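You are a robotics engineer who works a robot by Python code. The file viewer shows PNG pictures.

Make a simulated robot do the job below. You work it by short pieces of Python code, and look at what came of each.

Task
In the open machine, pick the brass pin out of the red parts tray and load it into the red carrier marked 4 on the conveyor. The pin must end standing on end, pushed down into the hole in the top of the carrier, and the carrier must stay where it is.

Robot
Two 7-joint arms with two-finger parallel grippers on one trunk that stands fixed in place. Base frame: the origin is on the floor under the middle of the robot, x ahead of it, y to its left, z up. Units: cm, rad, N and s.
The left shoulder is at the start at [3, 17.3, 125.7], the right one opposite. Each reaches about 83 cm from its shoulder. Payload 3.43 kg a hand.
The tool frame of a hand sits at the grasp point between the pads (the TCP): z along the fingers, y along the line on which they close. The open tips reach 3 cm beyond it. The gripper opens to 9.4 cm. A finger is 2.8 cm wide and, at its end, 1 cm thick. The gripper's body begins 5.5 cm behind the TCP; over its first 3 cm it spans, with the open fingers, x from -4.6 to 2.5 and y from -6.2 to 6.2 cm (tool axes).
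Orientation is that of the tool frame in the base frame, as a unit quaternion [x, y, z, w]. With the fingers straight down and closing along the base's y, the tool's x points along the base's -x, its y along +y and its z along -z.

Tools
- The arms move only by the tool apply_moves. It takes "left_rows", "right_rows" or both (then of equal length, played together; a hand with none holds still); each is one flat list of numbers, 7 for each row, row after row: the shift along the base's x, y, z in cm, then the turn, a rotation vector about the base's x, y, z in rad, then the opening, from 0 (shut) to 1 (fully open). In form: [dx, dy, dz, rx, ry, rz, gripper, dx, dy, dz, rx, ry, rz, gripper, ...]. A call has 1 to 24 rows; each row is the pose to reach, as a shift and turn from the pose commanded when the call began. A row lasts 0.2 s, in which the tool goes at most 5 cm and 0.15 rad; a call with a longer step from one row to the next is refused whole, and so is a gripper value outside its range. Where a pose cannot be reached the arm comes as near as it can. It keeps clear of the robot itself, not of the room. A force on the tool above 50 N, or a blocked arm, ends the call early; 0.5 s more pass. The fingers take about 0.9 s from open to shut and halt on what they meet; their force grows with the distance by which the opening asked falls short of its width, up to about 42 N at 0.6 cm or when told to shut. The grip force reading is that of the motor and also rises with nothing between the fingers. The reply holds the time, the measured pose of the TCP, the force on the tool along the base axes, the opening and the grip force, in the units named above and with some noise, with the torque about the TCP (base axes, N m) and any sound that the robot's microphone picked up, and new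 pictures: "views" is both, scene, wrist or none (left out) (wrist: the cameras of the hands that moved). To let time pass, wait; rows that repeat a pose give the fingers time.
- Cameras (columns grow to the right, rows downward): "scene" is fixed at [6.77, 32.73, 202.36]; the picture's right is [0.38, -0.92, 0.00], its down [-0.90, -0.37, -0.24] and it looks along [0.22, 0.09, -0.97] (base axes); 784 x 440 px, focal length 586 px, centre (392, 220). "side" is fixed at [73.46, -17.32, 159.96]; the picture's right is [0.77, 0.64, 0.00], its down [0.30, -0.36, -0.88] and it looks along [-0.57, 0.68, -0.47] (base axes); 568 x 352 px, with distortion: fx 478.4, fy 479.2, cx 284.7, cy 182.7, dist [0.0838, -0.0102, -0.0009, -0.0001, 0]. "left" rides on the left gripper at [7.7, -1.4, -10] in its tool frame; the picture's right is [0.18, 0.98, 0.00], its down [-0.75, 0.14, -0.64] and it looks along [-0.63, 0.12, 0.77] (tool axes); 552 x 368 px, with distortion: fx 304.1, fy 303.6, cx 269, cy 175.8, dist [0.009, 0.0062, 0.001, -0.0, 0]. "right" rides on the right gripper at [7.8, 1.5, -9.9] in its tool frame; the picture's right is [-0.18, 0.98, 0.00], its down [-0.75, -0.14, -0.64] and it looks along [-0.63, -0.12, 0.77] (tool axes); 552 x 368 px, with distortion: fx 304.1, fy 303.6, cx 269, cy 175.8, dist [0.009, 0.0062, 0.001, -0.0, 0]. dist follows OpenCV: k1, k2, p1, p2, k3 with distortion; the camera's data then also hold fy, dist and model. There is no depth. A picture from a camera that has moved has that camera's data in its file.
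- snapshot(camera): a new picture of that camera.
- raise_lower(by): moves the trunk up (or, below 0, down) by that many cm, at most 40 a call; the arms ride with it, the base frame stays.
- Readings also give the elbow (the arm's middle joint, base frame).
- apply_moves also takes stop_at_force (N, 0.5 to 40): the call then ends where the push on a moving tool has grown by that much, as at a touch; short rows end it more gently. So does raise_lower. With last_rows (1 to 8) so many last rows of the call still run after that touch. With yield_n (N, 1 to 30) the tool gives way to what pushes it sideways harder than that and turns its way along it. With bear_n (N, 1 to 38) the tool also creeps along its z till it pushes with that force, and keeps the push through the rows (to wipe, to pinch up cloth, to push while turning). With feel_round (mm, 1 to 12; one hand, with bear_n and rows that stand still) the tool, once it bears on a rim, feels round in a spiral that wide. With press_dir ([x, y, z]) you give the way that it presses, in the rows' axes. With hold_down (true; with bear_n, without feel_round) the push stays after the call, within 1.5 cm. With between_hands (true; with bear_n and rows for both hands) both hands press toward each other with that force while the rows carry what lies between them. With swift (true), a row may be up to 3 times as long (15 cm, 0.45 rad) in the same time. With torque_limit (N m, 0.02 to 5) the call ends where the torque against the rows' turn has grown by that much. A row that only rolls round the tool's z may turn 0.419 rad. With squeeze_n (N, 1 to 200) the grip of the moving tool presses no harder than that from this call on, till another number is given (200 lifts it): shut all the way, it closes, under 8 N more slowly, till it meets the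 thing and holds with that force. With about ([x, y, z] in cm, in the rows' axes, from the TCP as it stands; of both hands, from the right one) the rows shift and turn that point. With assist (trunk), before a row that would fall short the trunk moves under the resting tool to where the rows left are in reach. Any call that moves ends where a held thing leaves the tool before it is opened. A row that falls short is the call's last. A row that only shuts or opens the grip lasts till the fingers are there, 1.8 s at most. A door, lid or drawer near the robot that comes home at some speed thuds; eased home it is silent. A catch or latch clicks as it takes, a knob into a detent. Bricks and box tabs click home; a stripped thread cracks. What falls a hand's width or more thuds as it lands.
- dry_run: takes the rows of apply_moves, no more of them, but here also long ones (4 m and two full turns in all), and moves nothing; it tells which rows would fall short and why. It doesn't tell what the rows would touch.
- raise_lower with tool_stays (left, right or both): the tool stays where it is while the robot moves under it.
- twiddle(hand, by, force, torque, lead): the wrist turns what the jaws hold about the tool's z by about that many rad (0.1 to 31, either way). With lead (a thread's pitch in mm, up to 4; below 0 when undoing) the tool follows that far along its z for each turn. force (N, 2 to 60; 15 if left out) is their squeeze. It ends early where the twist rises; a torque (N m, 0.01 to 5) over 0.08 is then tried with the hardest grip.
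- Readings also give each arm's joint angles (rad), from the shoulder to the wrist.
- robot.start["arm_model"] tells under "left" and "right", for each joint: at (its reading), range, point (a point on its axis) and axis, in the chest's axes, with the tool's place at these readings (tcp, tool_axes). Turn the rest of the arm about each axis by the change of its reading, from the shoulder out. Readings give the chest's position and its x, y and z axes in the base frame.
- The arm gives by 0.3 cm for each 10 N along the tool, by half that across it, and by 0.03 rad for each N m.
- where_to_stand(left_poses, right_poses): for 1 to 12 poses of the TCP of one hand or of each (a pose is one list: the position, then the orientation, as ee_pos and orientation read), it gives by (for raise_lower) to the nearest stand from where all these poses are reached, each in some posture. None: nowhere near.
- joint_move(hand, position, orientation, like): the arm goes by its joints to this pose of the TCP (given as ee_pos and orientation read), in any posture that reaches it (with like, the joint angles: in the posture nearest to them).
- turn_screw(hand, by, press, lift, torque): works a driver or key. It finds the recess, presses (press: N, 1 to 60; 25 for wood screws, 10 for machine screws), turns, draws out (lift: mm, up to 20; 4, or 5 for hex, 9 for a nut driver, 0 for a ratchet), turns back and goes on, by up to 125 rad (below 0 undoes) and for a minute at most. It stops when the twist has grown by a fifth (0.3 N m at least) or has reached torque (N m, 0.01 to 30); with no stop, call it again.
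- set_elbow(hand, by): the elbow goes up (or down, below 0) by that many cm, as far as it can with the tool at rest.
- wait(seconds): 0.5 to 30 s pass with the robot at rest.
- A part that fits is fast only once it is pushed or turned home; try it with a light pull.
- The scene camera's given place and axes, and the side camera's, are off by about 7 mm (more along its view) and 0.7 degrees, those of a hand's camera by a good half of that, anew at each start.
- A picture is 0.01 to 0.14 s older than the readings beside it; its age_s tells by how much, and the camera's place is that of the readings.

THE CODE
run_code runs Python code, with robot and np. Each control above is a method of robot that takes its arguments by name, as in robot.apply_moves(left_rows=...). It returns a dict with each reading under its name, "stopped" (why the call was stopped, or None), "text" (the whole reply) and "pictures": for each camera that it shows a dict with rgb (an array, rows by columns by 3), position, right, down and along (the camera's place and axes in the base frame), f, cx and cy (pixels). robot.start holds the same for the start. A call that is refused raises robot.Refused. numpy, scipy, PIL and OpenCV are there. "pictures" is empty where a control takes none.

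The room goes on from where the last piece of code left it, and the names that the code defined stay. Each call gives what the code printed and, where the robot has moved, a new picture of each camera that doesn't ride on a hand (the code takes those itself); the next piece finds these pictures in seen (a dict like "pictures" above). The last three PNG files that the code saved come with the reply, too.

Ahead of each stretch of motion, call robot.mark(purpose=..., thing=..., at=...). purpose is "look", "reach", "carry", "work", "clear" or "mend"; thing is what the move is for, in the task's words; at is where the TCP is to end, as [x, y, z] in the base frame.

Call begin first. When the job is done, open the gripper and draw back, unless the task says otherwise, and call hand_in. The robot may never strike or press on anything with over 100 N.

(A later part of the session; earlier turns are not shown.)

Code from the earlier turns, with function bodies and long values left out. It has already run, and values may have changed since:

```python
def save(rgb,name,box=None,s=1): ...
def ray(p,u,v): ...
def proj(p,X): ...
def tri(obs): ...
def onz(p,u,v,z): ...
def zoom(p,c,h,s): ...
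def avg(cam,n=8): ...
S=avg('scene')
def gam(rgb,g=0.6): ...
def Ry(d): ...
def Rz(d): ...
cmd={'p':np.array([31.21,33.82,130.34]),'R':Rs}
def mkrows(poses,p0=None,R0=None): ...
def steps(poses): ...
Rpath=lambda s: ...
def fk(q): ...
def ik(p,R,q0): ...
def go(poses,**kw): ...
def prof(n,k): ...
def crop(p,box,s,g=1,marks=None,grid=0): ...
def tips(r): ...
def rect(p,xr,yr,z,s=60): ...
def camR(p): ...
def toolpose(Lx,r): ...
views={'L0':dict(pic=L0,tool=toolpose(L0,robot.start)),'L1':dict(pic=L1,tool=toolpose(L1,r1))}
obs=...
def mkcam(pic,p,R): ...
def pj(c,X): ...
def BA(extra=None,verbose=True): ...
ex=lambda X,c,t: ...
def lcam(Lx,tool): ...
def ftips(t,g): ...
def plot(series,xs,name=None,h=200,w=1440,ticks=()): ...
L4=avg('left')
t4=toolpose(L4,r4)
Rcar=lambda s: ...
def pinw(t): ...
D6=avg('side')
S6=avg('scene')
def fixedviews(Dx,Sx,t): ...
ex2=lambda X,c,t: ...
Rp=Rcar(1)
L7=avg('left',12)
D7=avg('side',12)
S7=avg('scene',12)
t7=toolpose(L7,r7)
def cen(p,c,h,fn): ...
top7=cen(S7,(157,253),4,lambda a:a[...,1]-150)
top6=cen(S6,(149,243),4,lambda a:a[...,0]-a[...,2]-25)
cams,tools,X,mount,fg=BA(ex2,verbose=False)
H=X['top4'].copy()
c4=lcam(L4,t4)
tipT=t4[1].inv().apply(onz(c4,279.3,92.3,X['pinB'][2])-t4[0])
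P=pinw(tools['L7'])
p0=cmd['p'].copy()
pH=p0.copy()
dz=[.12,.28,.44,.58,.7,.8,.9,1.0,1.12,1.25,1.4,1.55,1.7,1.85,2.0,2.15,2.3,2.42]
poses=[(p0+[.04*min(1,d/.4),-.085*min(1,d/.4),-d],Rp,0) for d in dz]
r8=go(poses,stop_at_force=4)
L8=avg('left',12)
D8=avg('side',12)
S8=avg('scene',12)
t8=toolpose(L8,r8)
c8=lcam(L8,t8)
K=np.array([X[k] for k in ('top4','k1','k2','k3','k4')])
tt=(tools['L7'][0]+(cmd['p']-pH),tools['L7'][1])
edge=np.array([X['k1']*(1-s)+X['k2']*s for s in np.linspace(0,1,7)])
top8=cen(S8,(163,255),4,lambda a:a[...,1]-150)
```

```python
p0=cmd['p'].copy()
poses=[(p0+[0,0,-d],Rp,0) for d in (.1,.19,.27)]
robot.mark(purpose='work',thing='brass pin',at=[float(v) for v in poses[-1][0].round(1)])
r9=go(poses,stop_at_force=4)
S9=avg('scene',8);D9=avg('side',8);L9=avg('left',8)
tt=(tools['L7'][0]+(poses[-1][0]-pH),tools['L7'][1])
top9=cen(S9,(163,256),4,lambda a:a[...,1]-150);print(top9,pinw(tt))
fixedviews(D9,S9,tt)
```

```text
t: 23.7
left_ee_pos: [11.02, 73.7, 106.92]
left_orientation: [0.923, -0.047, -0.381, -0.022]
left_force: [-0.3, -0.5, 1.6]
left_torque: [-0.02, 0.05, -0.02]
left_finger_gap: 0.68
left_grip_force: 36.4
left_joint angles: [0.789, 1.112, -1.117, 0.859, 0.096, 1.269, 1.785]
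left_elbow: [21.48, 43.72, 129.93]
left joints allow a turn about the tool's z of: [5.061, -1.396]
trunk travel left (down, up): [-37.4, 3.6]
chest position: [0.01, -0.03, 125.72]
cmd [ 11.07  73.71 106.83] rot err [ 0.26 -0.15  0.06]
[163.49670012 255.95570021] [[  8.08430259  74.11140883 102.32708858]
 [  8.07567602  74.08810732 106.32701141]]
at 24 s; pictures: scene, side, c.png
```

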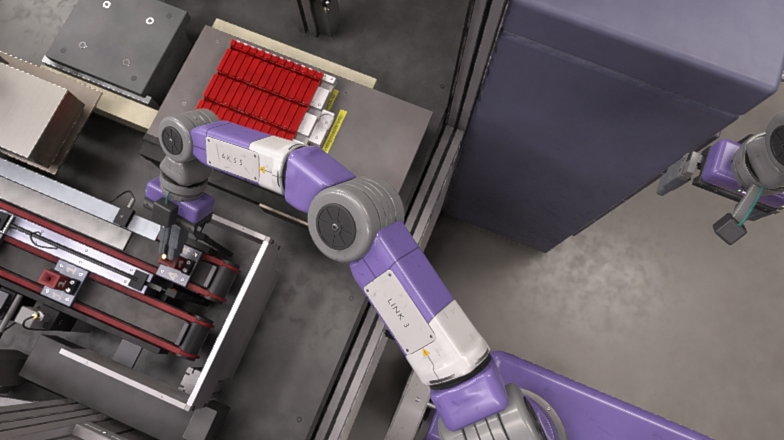

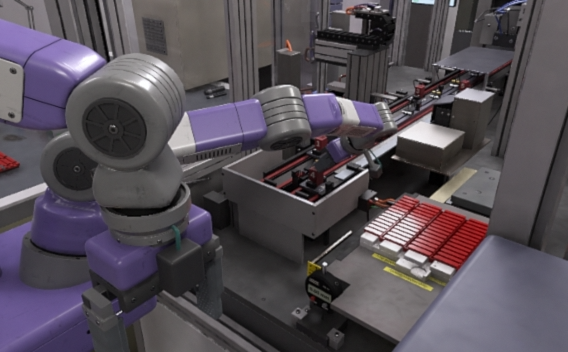

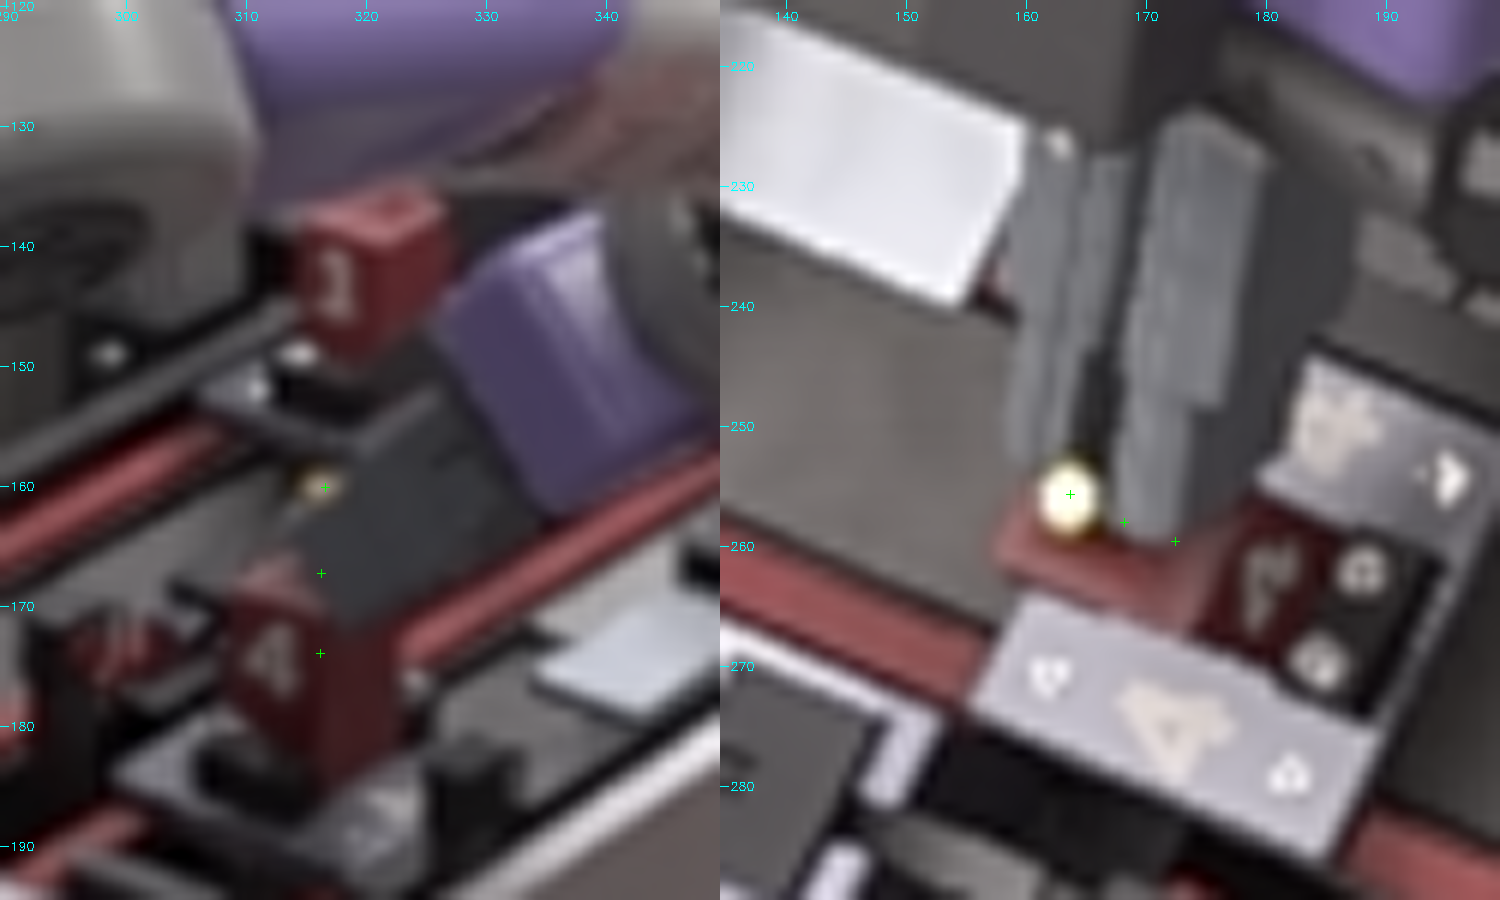

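```python
p0=cmd['p'].copy()
poses=[(p0+[0,0,-d],Rp,0) for d in (.07,.14,.2)]
robot.mark(purpose='work',thing='brass pin',at=[float(v) for v in poses[-1][0].round(1)])
r10=go(poses,stop_at_force=10)
S10=avg('scene',8);D10=avg('side',8);L10=avg('left',8)
tt=(tools['L7'][0]+(poses[-1][0]-pH),tools['L7'][1])
top10=cen(S10,(163,256),4,lambda a:a[...,1]-150);print(top10,pinw(tt))
fixedviews(D10,S10,tt)
save(np.hstack([crop(Lx,(240,70,330,150),7,.6,None,10) for Lx in (L8,L9,L10)]),'b.png')
```

```text
t: 24.6
left_ee_pos: [11.03, 73.65, 106.85]
left_orientation: [0.922, -0.049, -0.383, -0.023]
left_force: [0.3, 1.0, 6.4]
left_torque: [-0.03, 0.12, 0.0]
left_finger_gap: 0.68
left_grip_force: 36.2
left_joint angles: [0.792, 1.117, -1.117, 0.85, 0.094, 1.274, 1.789]
left_elbow: [21.78, 43.56, 129.97]
left joints allow a turn about the tool's z of: [5.061, -1.396]
trunk travel left (down, up): [-37.4, 3.6]
chest position: [-0.01, -0.05, 125.75]
cmd [ 11.07  73.71 106.63] rot err [ 0.29  0.1  -0.2 ]
[163.6797619  255.59423077] [[  8.08430259  74.11140883 102.12708858]
 [  8.07567602  74.08810732 106.12701141]]
at 25 s; pictures: scene, side, c.png, b.png
```

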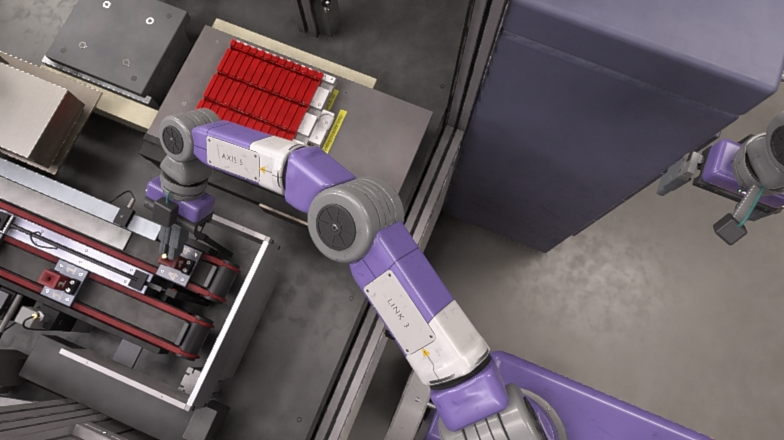

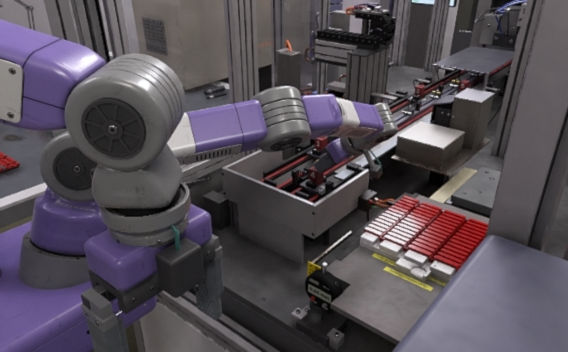

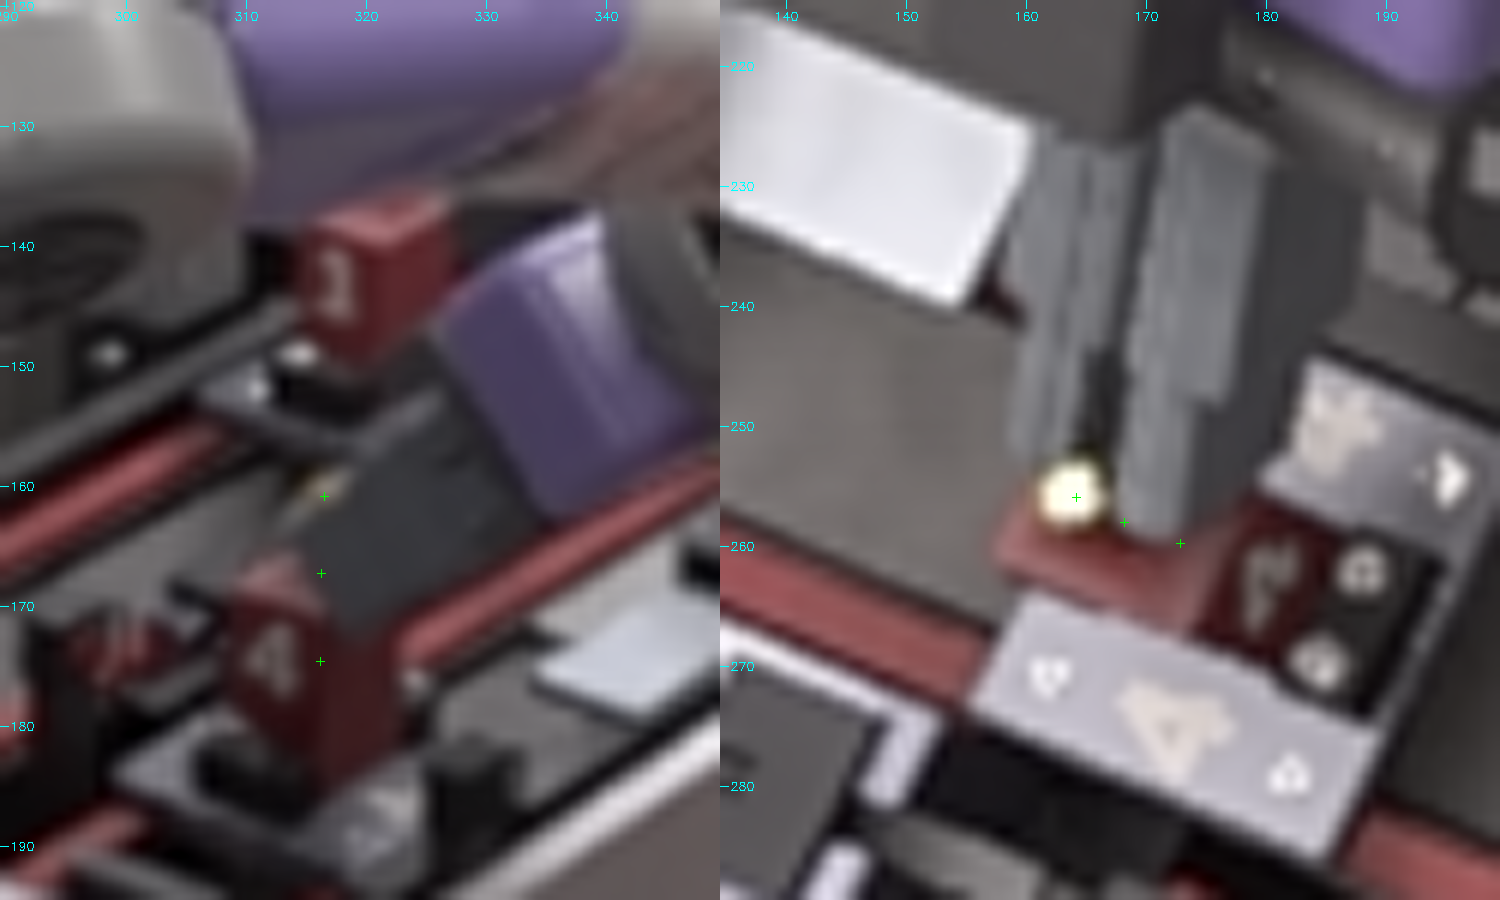

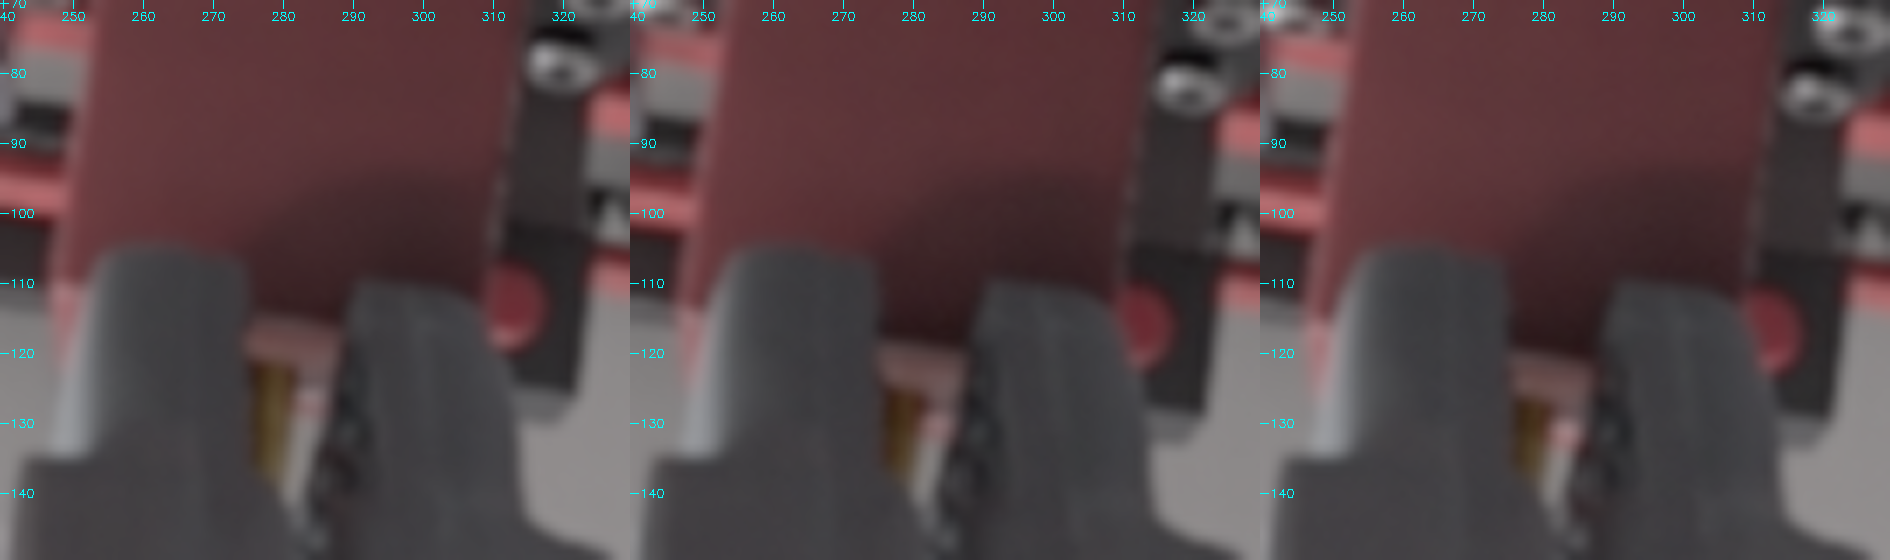

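```python
p0=cmd['p'].copy()
poses=[(p0+[0,0,.28],Rp,0),(p0+[0,0,.3],Rp,0),(p0+[0,0,.3],Rp,.2)]+[(p0+[0,0,.3+4.2*s],Rp,.2) for s in prof(5,2)]
robot.mark(purpose='clear',thing='brass pin',at=[float(v) for v in poses[-1][0].round(1)])
r11=go(poses)
S11=avg('scene',8);D11=avg('side',8);L11=avg('left',8)
t11=toolpose(L11,r11);c11=lcam(L11,t11)
axis=np.array([H+[0,0,d] for d in (0,.5,1,1.5,2)])
save(np.hstack([crop(D11,(290,120,350,195),12,.8,pj(cams['D'],axis),10),crop(S11,(135,215,200,290),12,.8,pj(cams['S'],axis),10)]),'c.png')
save(crop(L11,(235,20,335,130),10,.7,np.r_[pj(c11,axis),pj(c11,K)],10),'b.png')
```

```text
t: 27.0
left_ee_pos: [11.11, 73.76, 111.01]
left_orientation: [0.922, -0.048, -0.383, -0.022]
left_force: [-0.1, -0.4, 0.6]
left_torque: [0.01, 0.02, 0.0]
left_finger_gap: 1.89
left_grip_force: 0.0
left_joint angles: [0.763, 1.042, -1.138, 0.866, 0.07, 1.316, 1.747]
left_elbow: [21.49, 43.07, 132.14]
left joints allow a turn about the tool's z of: [5.061, -1.396]
trunk travel left (down, up): [-37.4, 3.6]
chest position: [0.01, 0.07, 125.58]
cmd [ 11.07  73.71 111.13] rot err [ 0.23  0.1  -0.05]
at 27 s; pictures: scene, side, c.png, b.png
```

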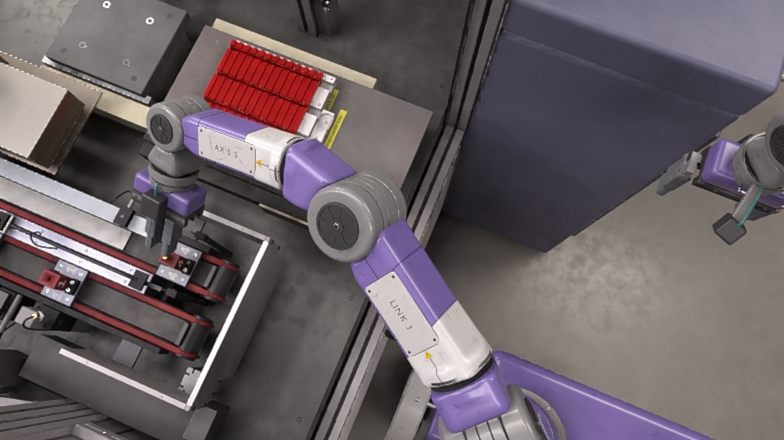

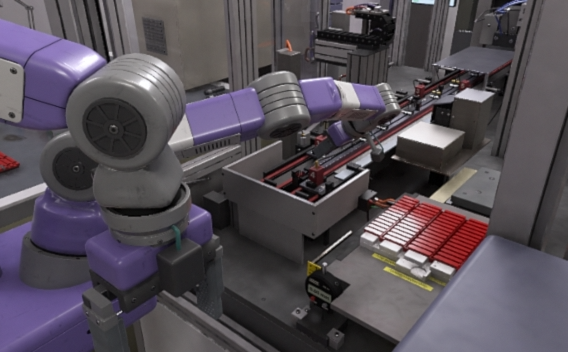

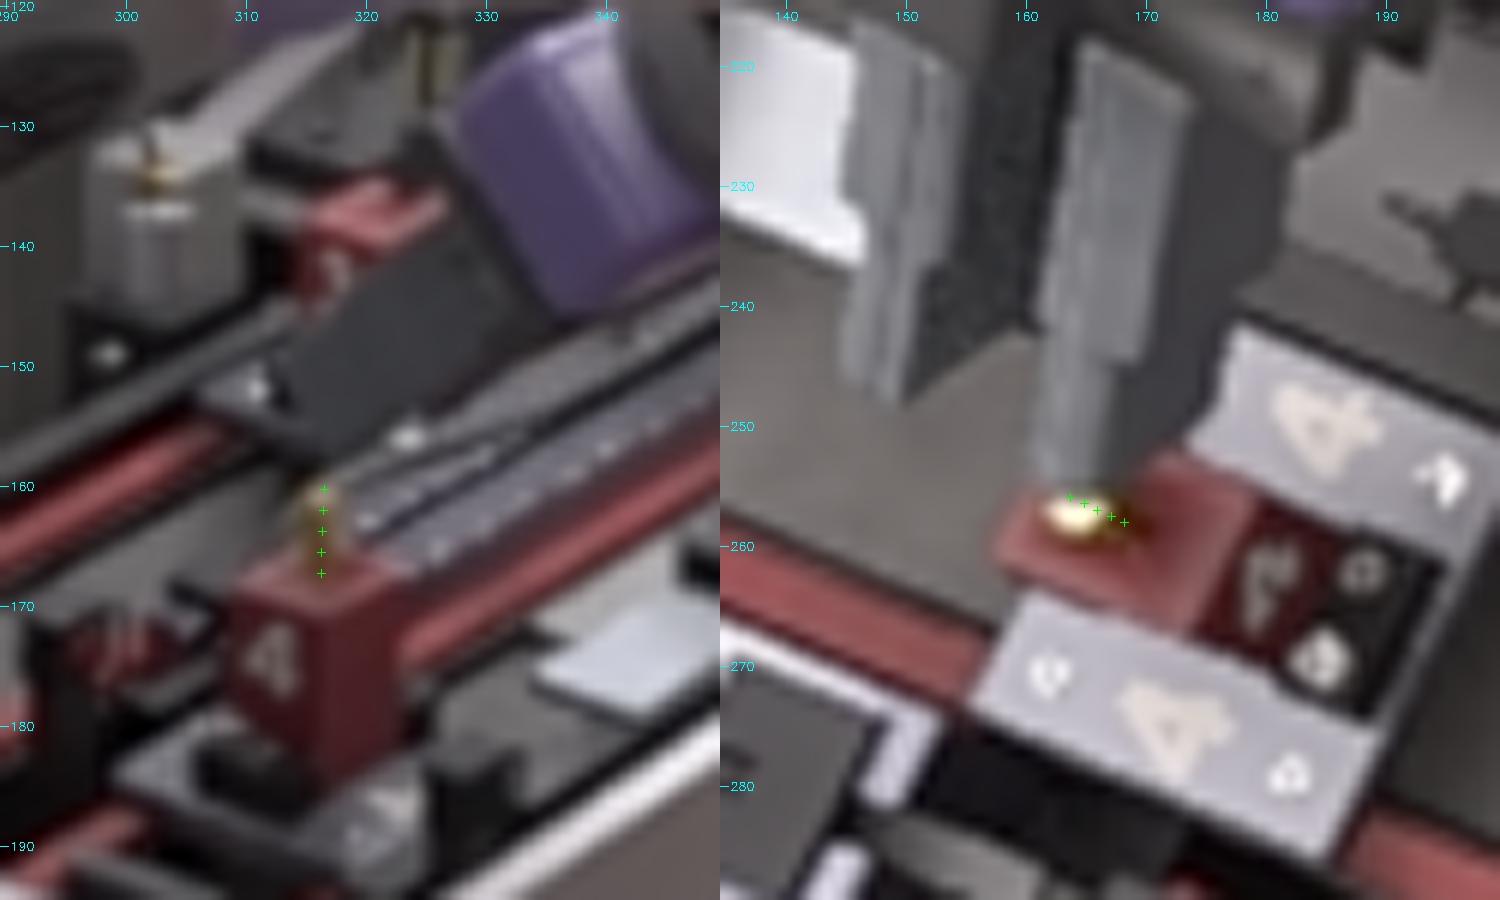

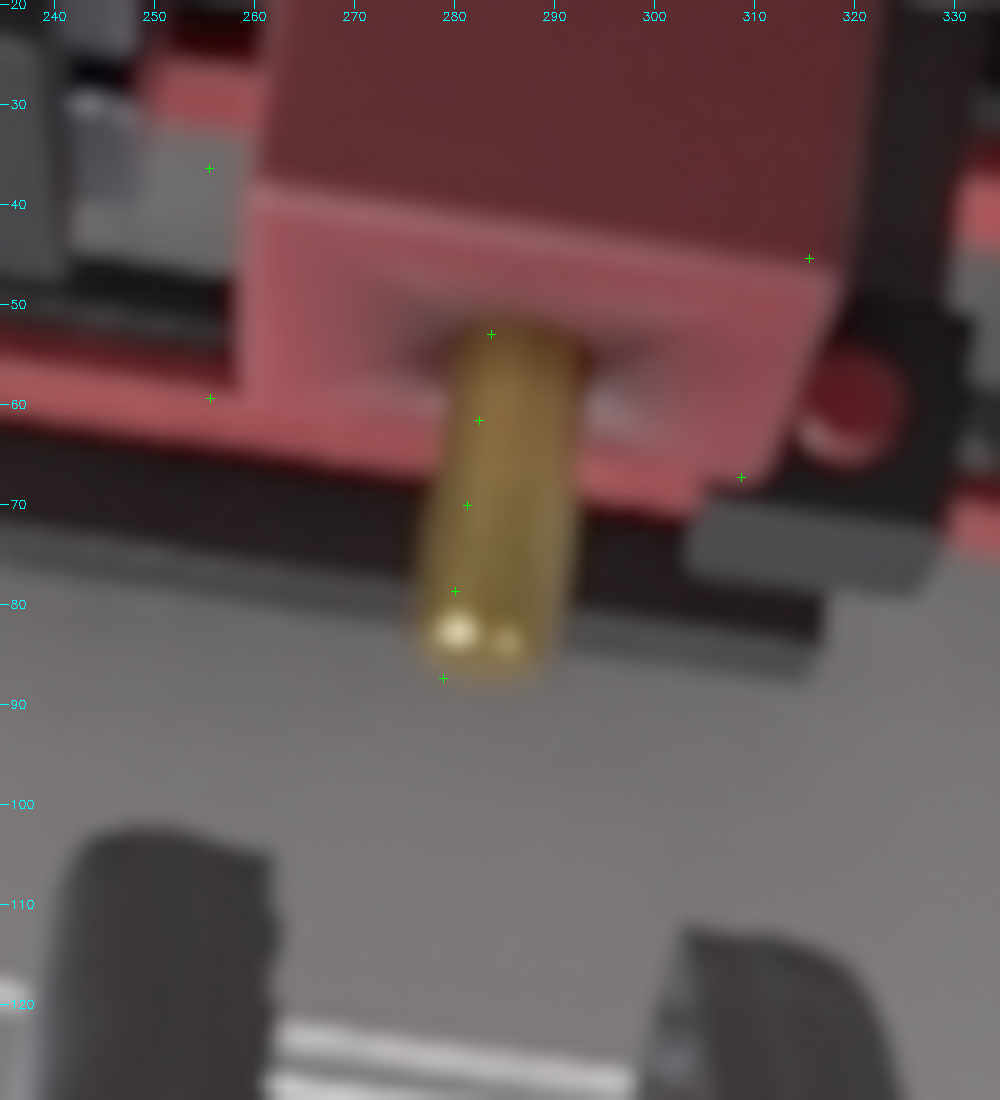

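```python
p0=cmd['p'].copy();Q=np.array([9.15,73.95,109.1])
robot.mark(purpose='work',thing='brass pin',at=[9.15,73.95,108.9])
xy=[.15,.4,.7,.92,1,1,1,1,1,1,1,1,1,1,1]
zs=[111.1,111.0,110.8,110.5,110.1,109.75,109.45,109.25,109.1,108.98,108.86,108.74,108.62,108.5,108.38]
poses=[(np.r_[p0[:2]+(Q[:2]-p0[:2])*s,z],Rp,0) for s,z in zip(xy,zs)]
r12=go(poses,stop_at_force=12)
S12=avg('scene',8);D12=avg('side',8);L12=avg('left',8)
t12=toolpose(L12,r12);c12=lcam(L12,t12);print(ftips(t12,0).round(2))
save(np.hstack([crop(D12,(290,120,350,195),12,.8,pj(cams['D'],axis),10),crop(S12,(135,215,200,290),12,.8,pj(cams['S'],axis),10)]),'c.png')
save(crop(L12,(235,30,345,140),10,.7,np.r_[pj(c12,axis),pj(c12,K)],10),'b.png')
```

```text
t: 30.7
left_ee_pos: [9.17, 73.94, 109.23]
left_orientation: [0.921, -0.048, -0.386, -0.021]
left_force: [-0.4, 0.8, 2.8]
left_torque: [-0.02, 0.05, 0.03]
left_finger_gap: 0.0
left_grip_force: 0.0
left_joint angles: [0.787, 1.059, -1.129, 0.906, 0.072, 1.253, 1.745]
left_elbow: [21.13, 43.69, 131.17]
left joints allow a turn about the tool's z of: [5.061, -1.396]
trunk travel left (down, up): [-37.4, 3.6]
chest position: [0.0, -0.02, 125.62]
stopped in row 15 (left hand): the force on the tool changed by as much as was asked; the commanded pose now lies on the row's line, as far along as the tool got
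cmd [  9.17  73.94 109.23] rot err [0. 0. 0.]
[[  6.06  74.38 108.1 ]
 [  7.98  74.18 106.14]
 [  6.05  74.23 108.1 ]
 [  7.97  74.04 106.14]]
at 31 s; pictures: scene, side, c.png, b.png
```

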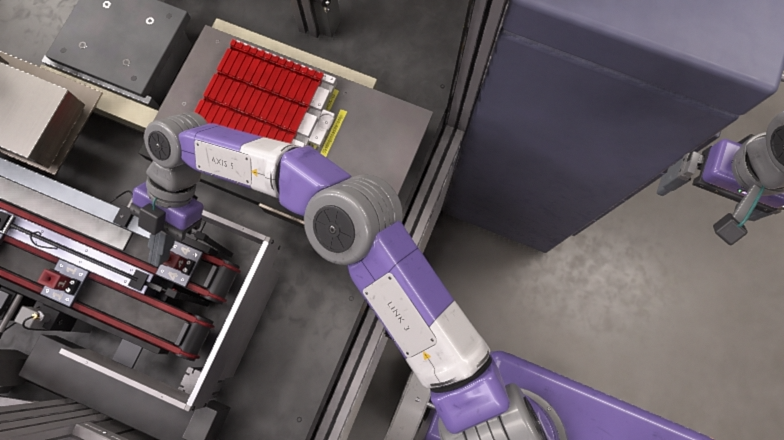

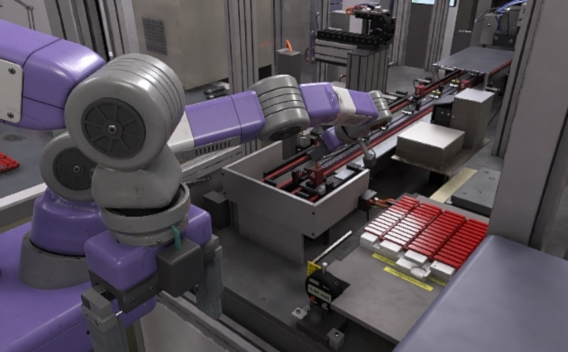

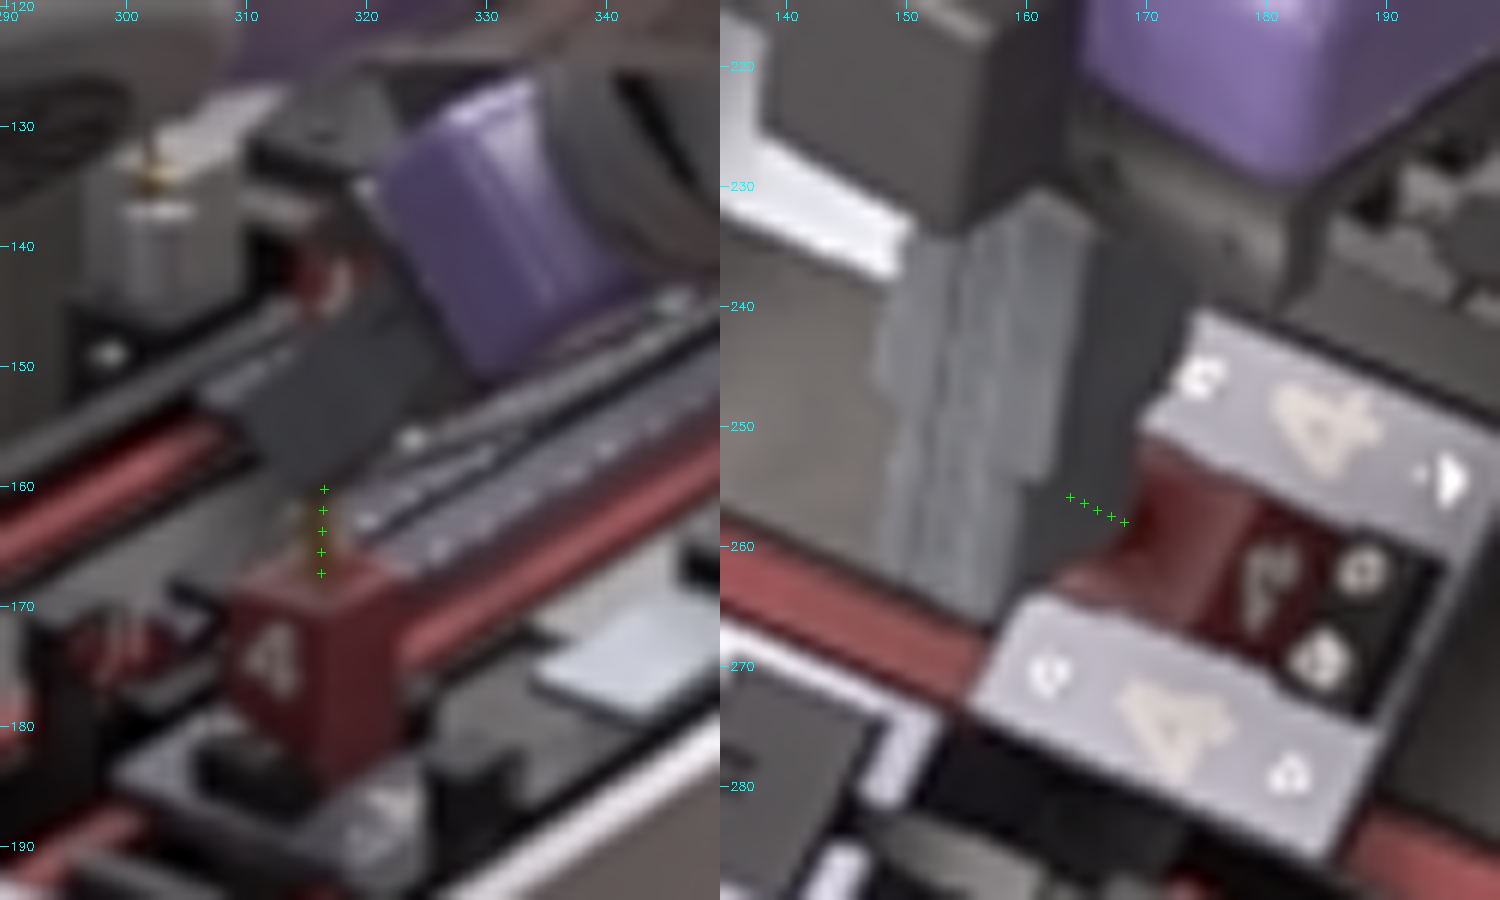

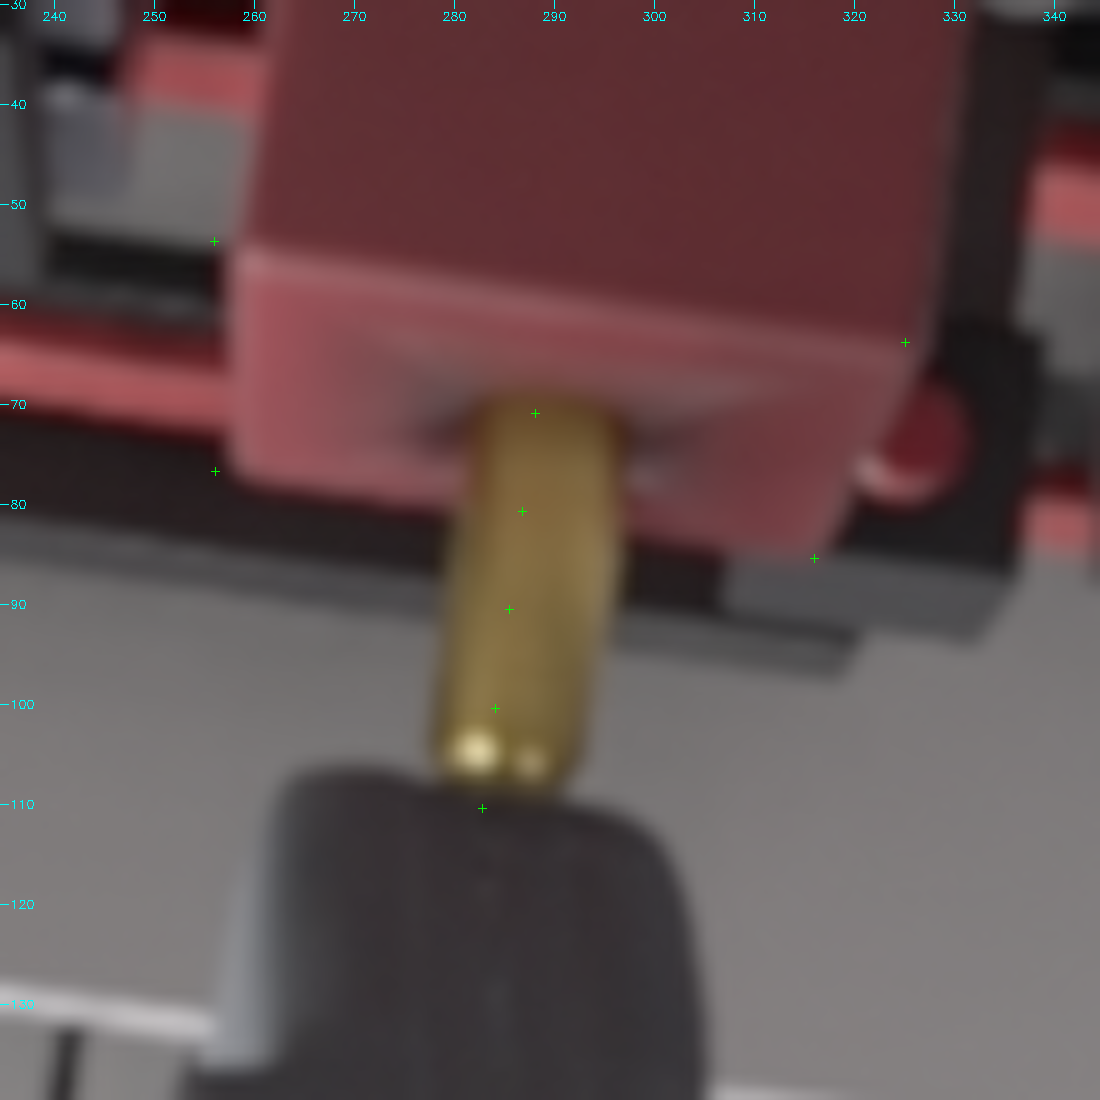

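```python
cmd['R']=Rp
p0=cmd['p'].copy();C=p0+[0,0,10];E=p0+[7,-13,16]
poses=[((1-s)**2*p0+2*s*(1-s)*C+s*s*E,Rcar(1-.3*s*s),float(np.clip((s-.1)/.7,0,1))) for s in prof(12,4)]
print(steps(poses),robot.dry_run(left_rows=mkrows(poses))['text'])
robot.mark(purpose='clear',thing='brass pin',at=[float(v) for v in E.round(1)])
r13=go(poses)
S13=avg('scene',8);D13=avg('side',8)
save(np.hstack([crop(D13,(290,140,350,200),12,.8),crop(S13,(145,232,205,292),12,.8)]),'a.png')
save(np.hstack([crop(S,(20,20,400,400),2),crop(S13,(20,20,400,400),2)]),'b.png')
top=cen(S13,(164,256),4,lambda a:a[...,1]-150);print(onz(cams['S'],*top,H[2]+1.8),H)
for p in (S,S13): print(cen(p,(182,279),3,lambda a:a[...,1]-205),cen(p,(162,271),3,lambda a:a[...,1]-205))
```

```text
(np.float64(3.1185088834649726), 0.08117387495028808) every row is in reach
t: 33.7
left_ee_pos: [16.03, 60.95, 125.09]
left_orientation: [0.987, -0.036, -0.156, -0.006]
left_force: [-0.2, 0.7, 0.3]
left_torque: [-0.02, 0.01, 0.02]
left_finger_gap: 9.43
left_grip_force: 0.1
left_joint angles: [0.117, 0.407, -1.307, 1.457, 0.003, 1.278, 1.78]
left_elbow: [16.36, 32.02, 151.49]
left joints allow a turn about the tool's z of: [5.061, -1.92]
trunk travel left (down, up): [-37.4, 3.6]
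chest position: [-0.08, 0.04, 125.75]
cmd [ 16.17  60.94 125.23] rot err [ 0.03 -0.04  0.02]
[  8.03  74.04 106.06] [  8.03734453  74.10032636 104.2628679 ]
[181.9868594 279.3653088] [161.91923077 270.68205128]
[181.92091153 279.35254692] [161.91954023 270.67816092]
at 34 s; pictures: scene, side, a.png, b.png
```

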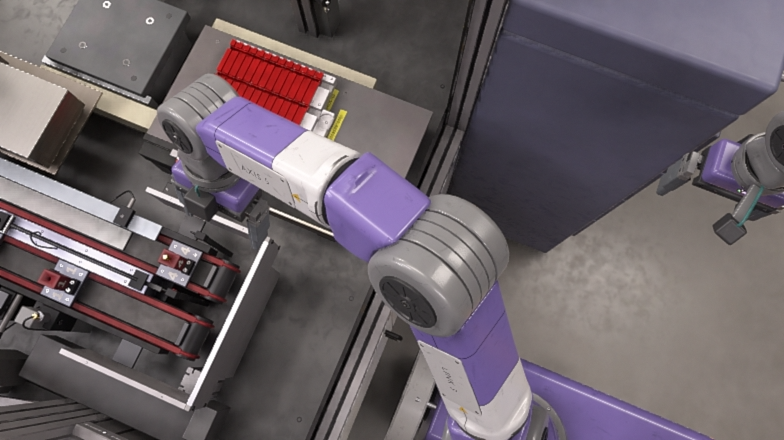

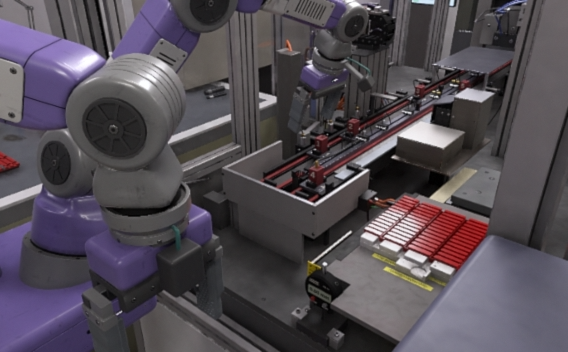

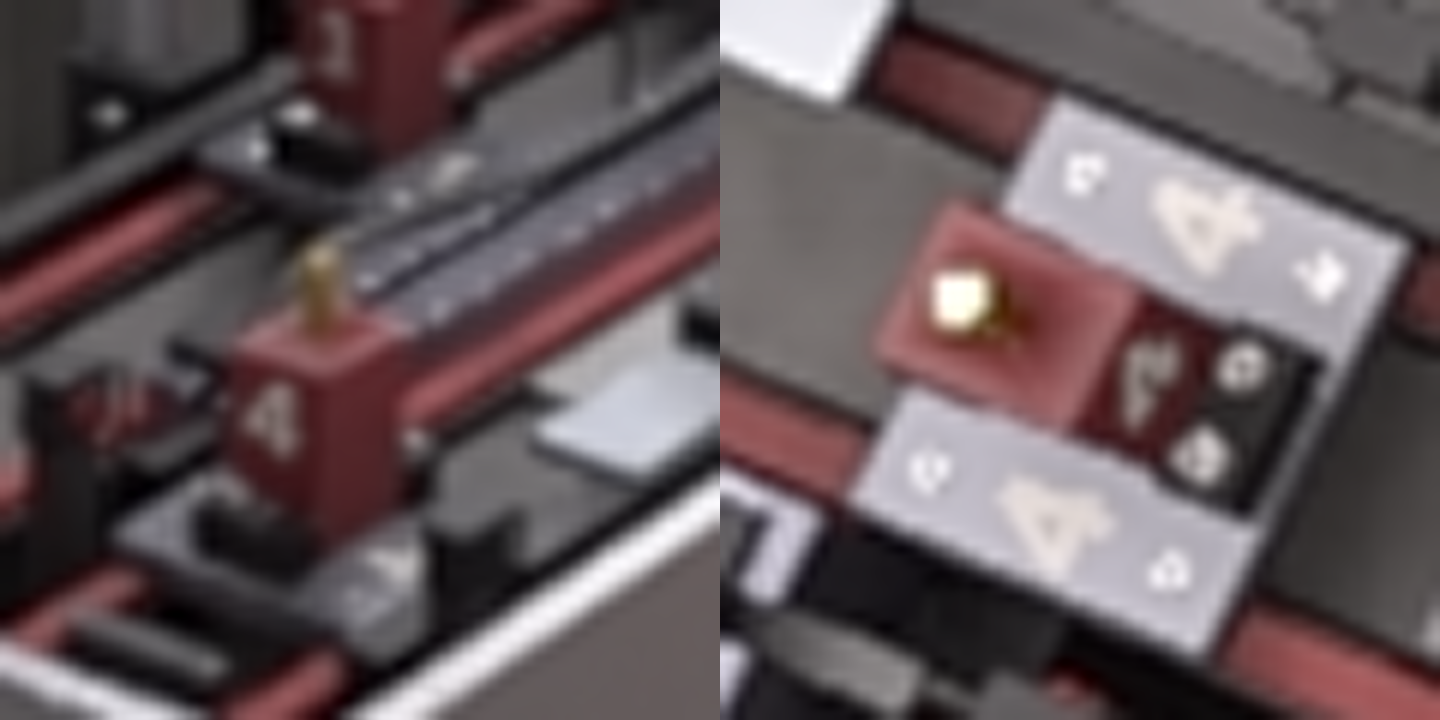

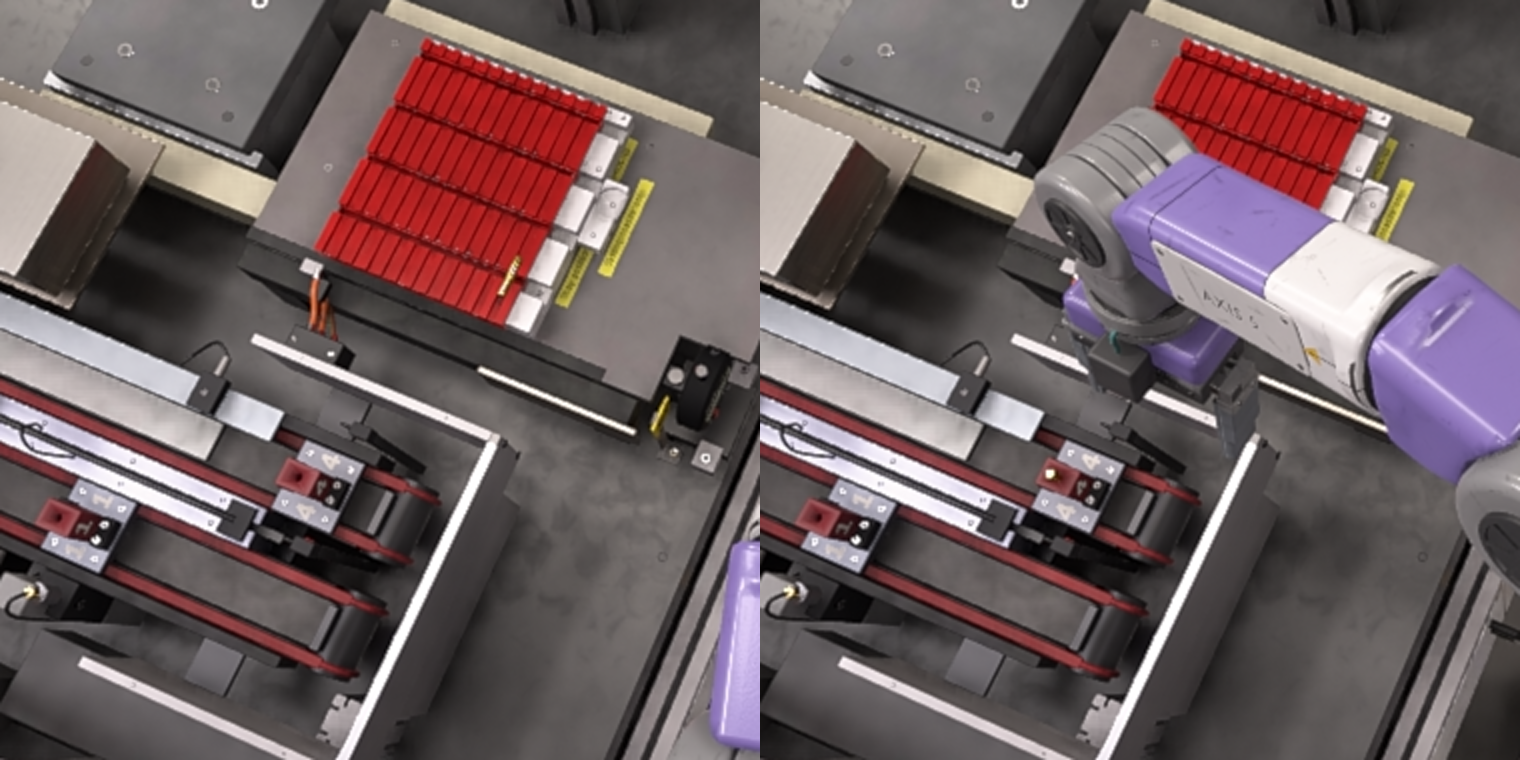

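Request:
hand_in()

```text
Handed in.
```

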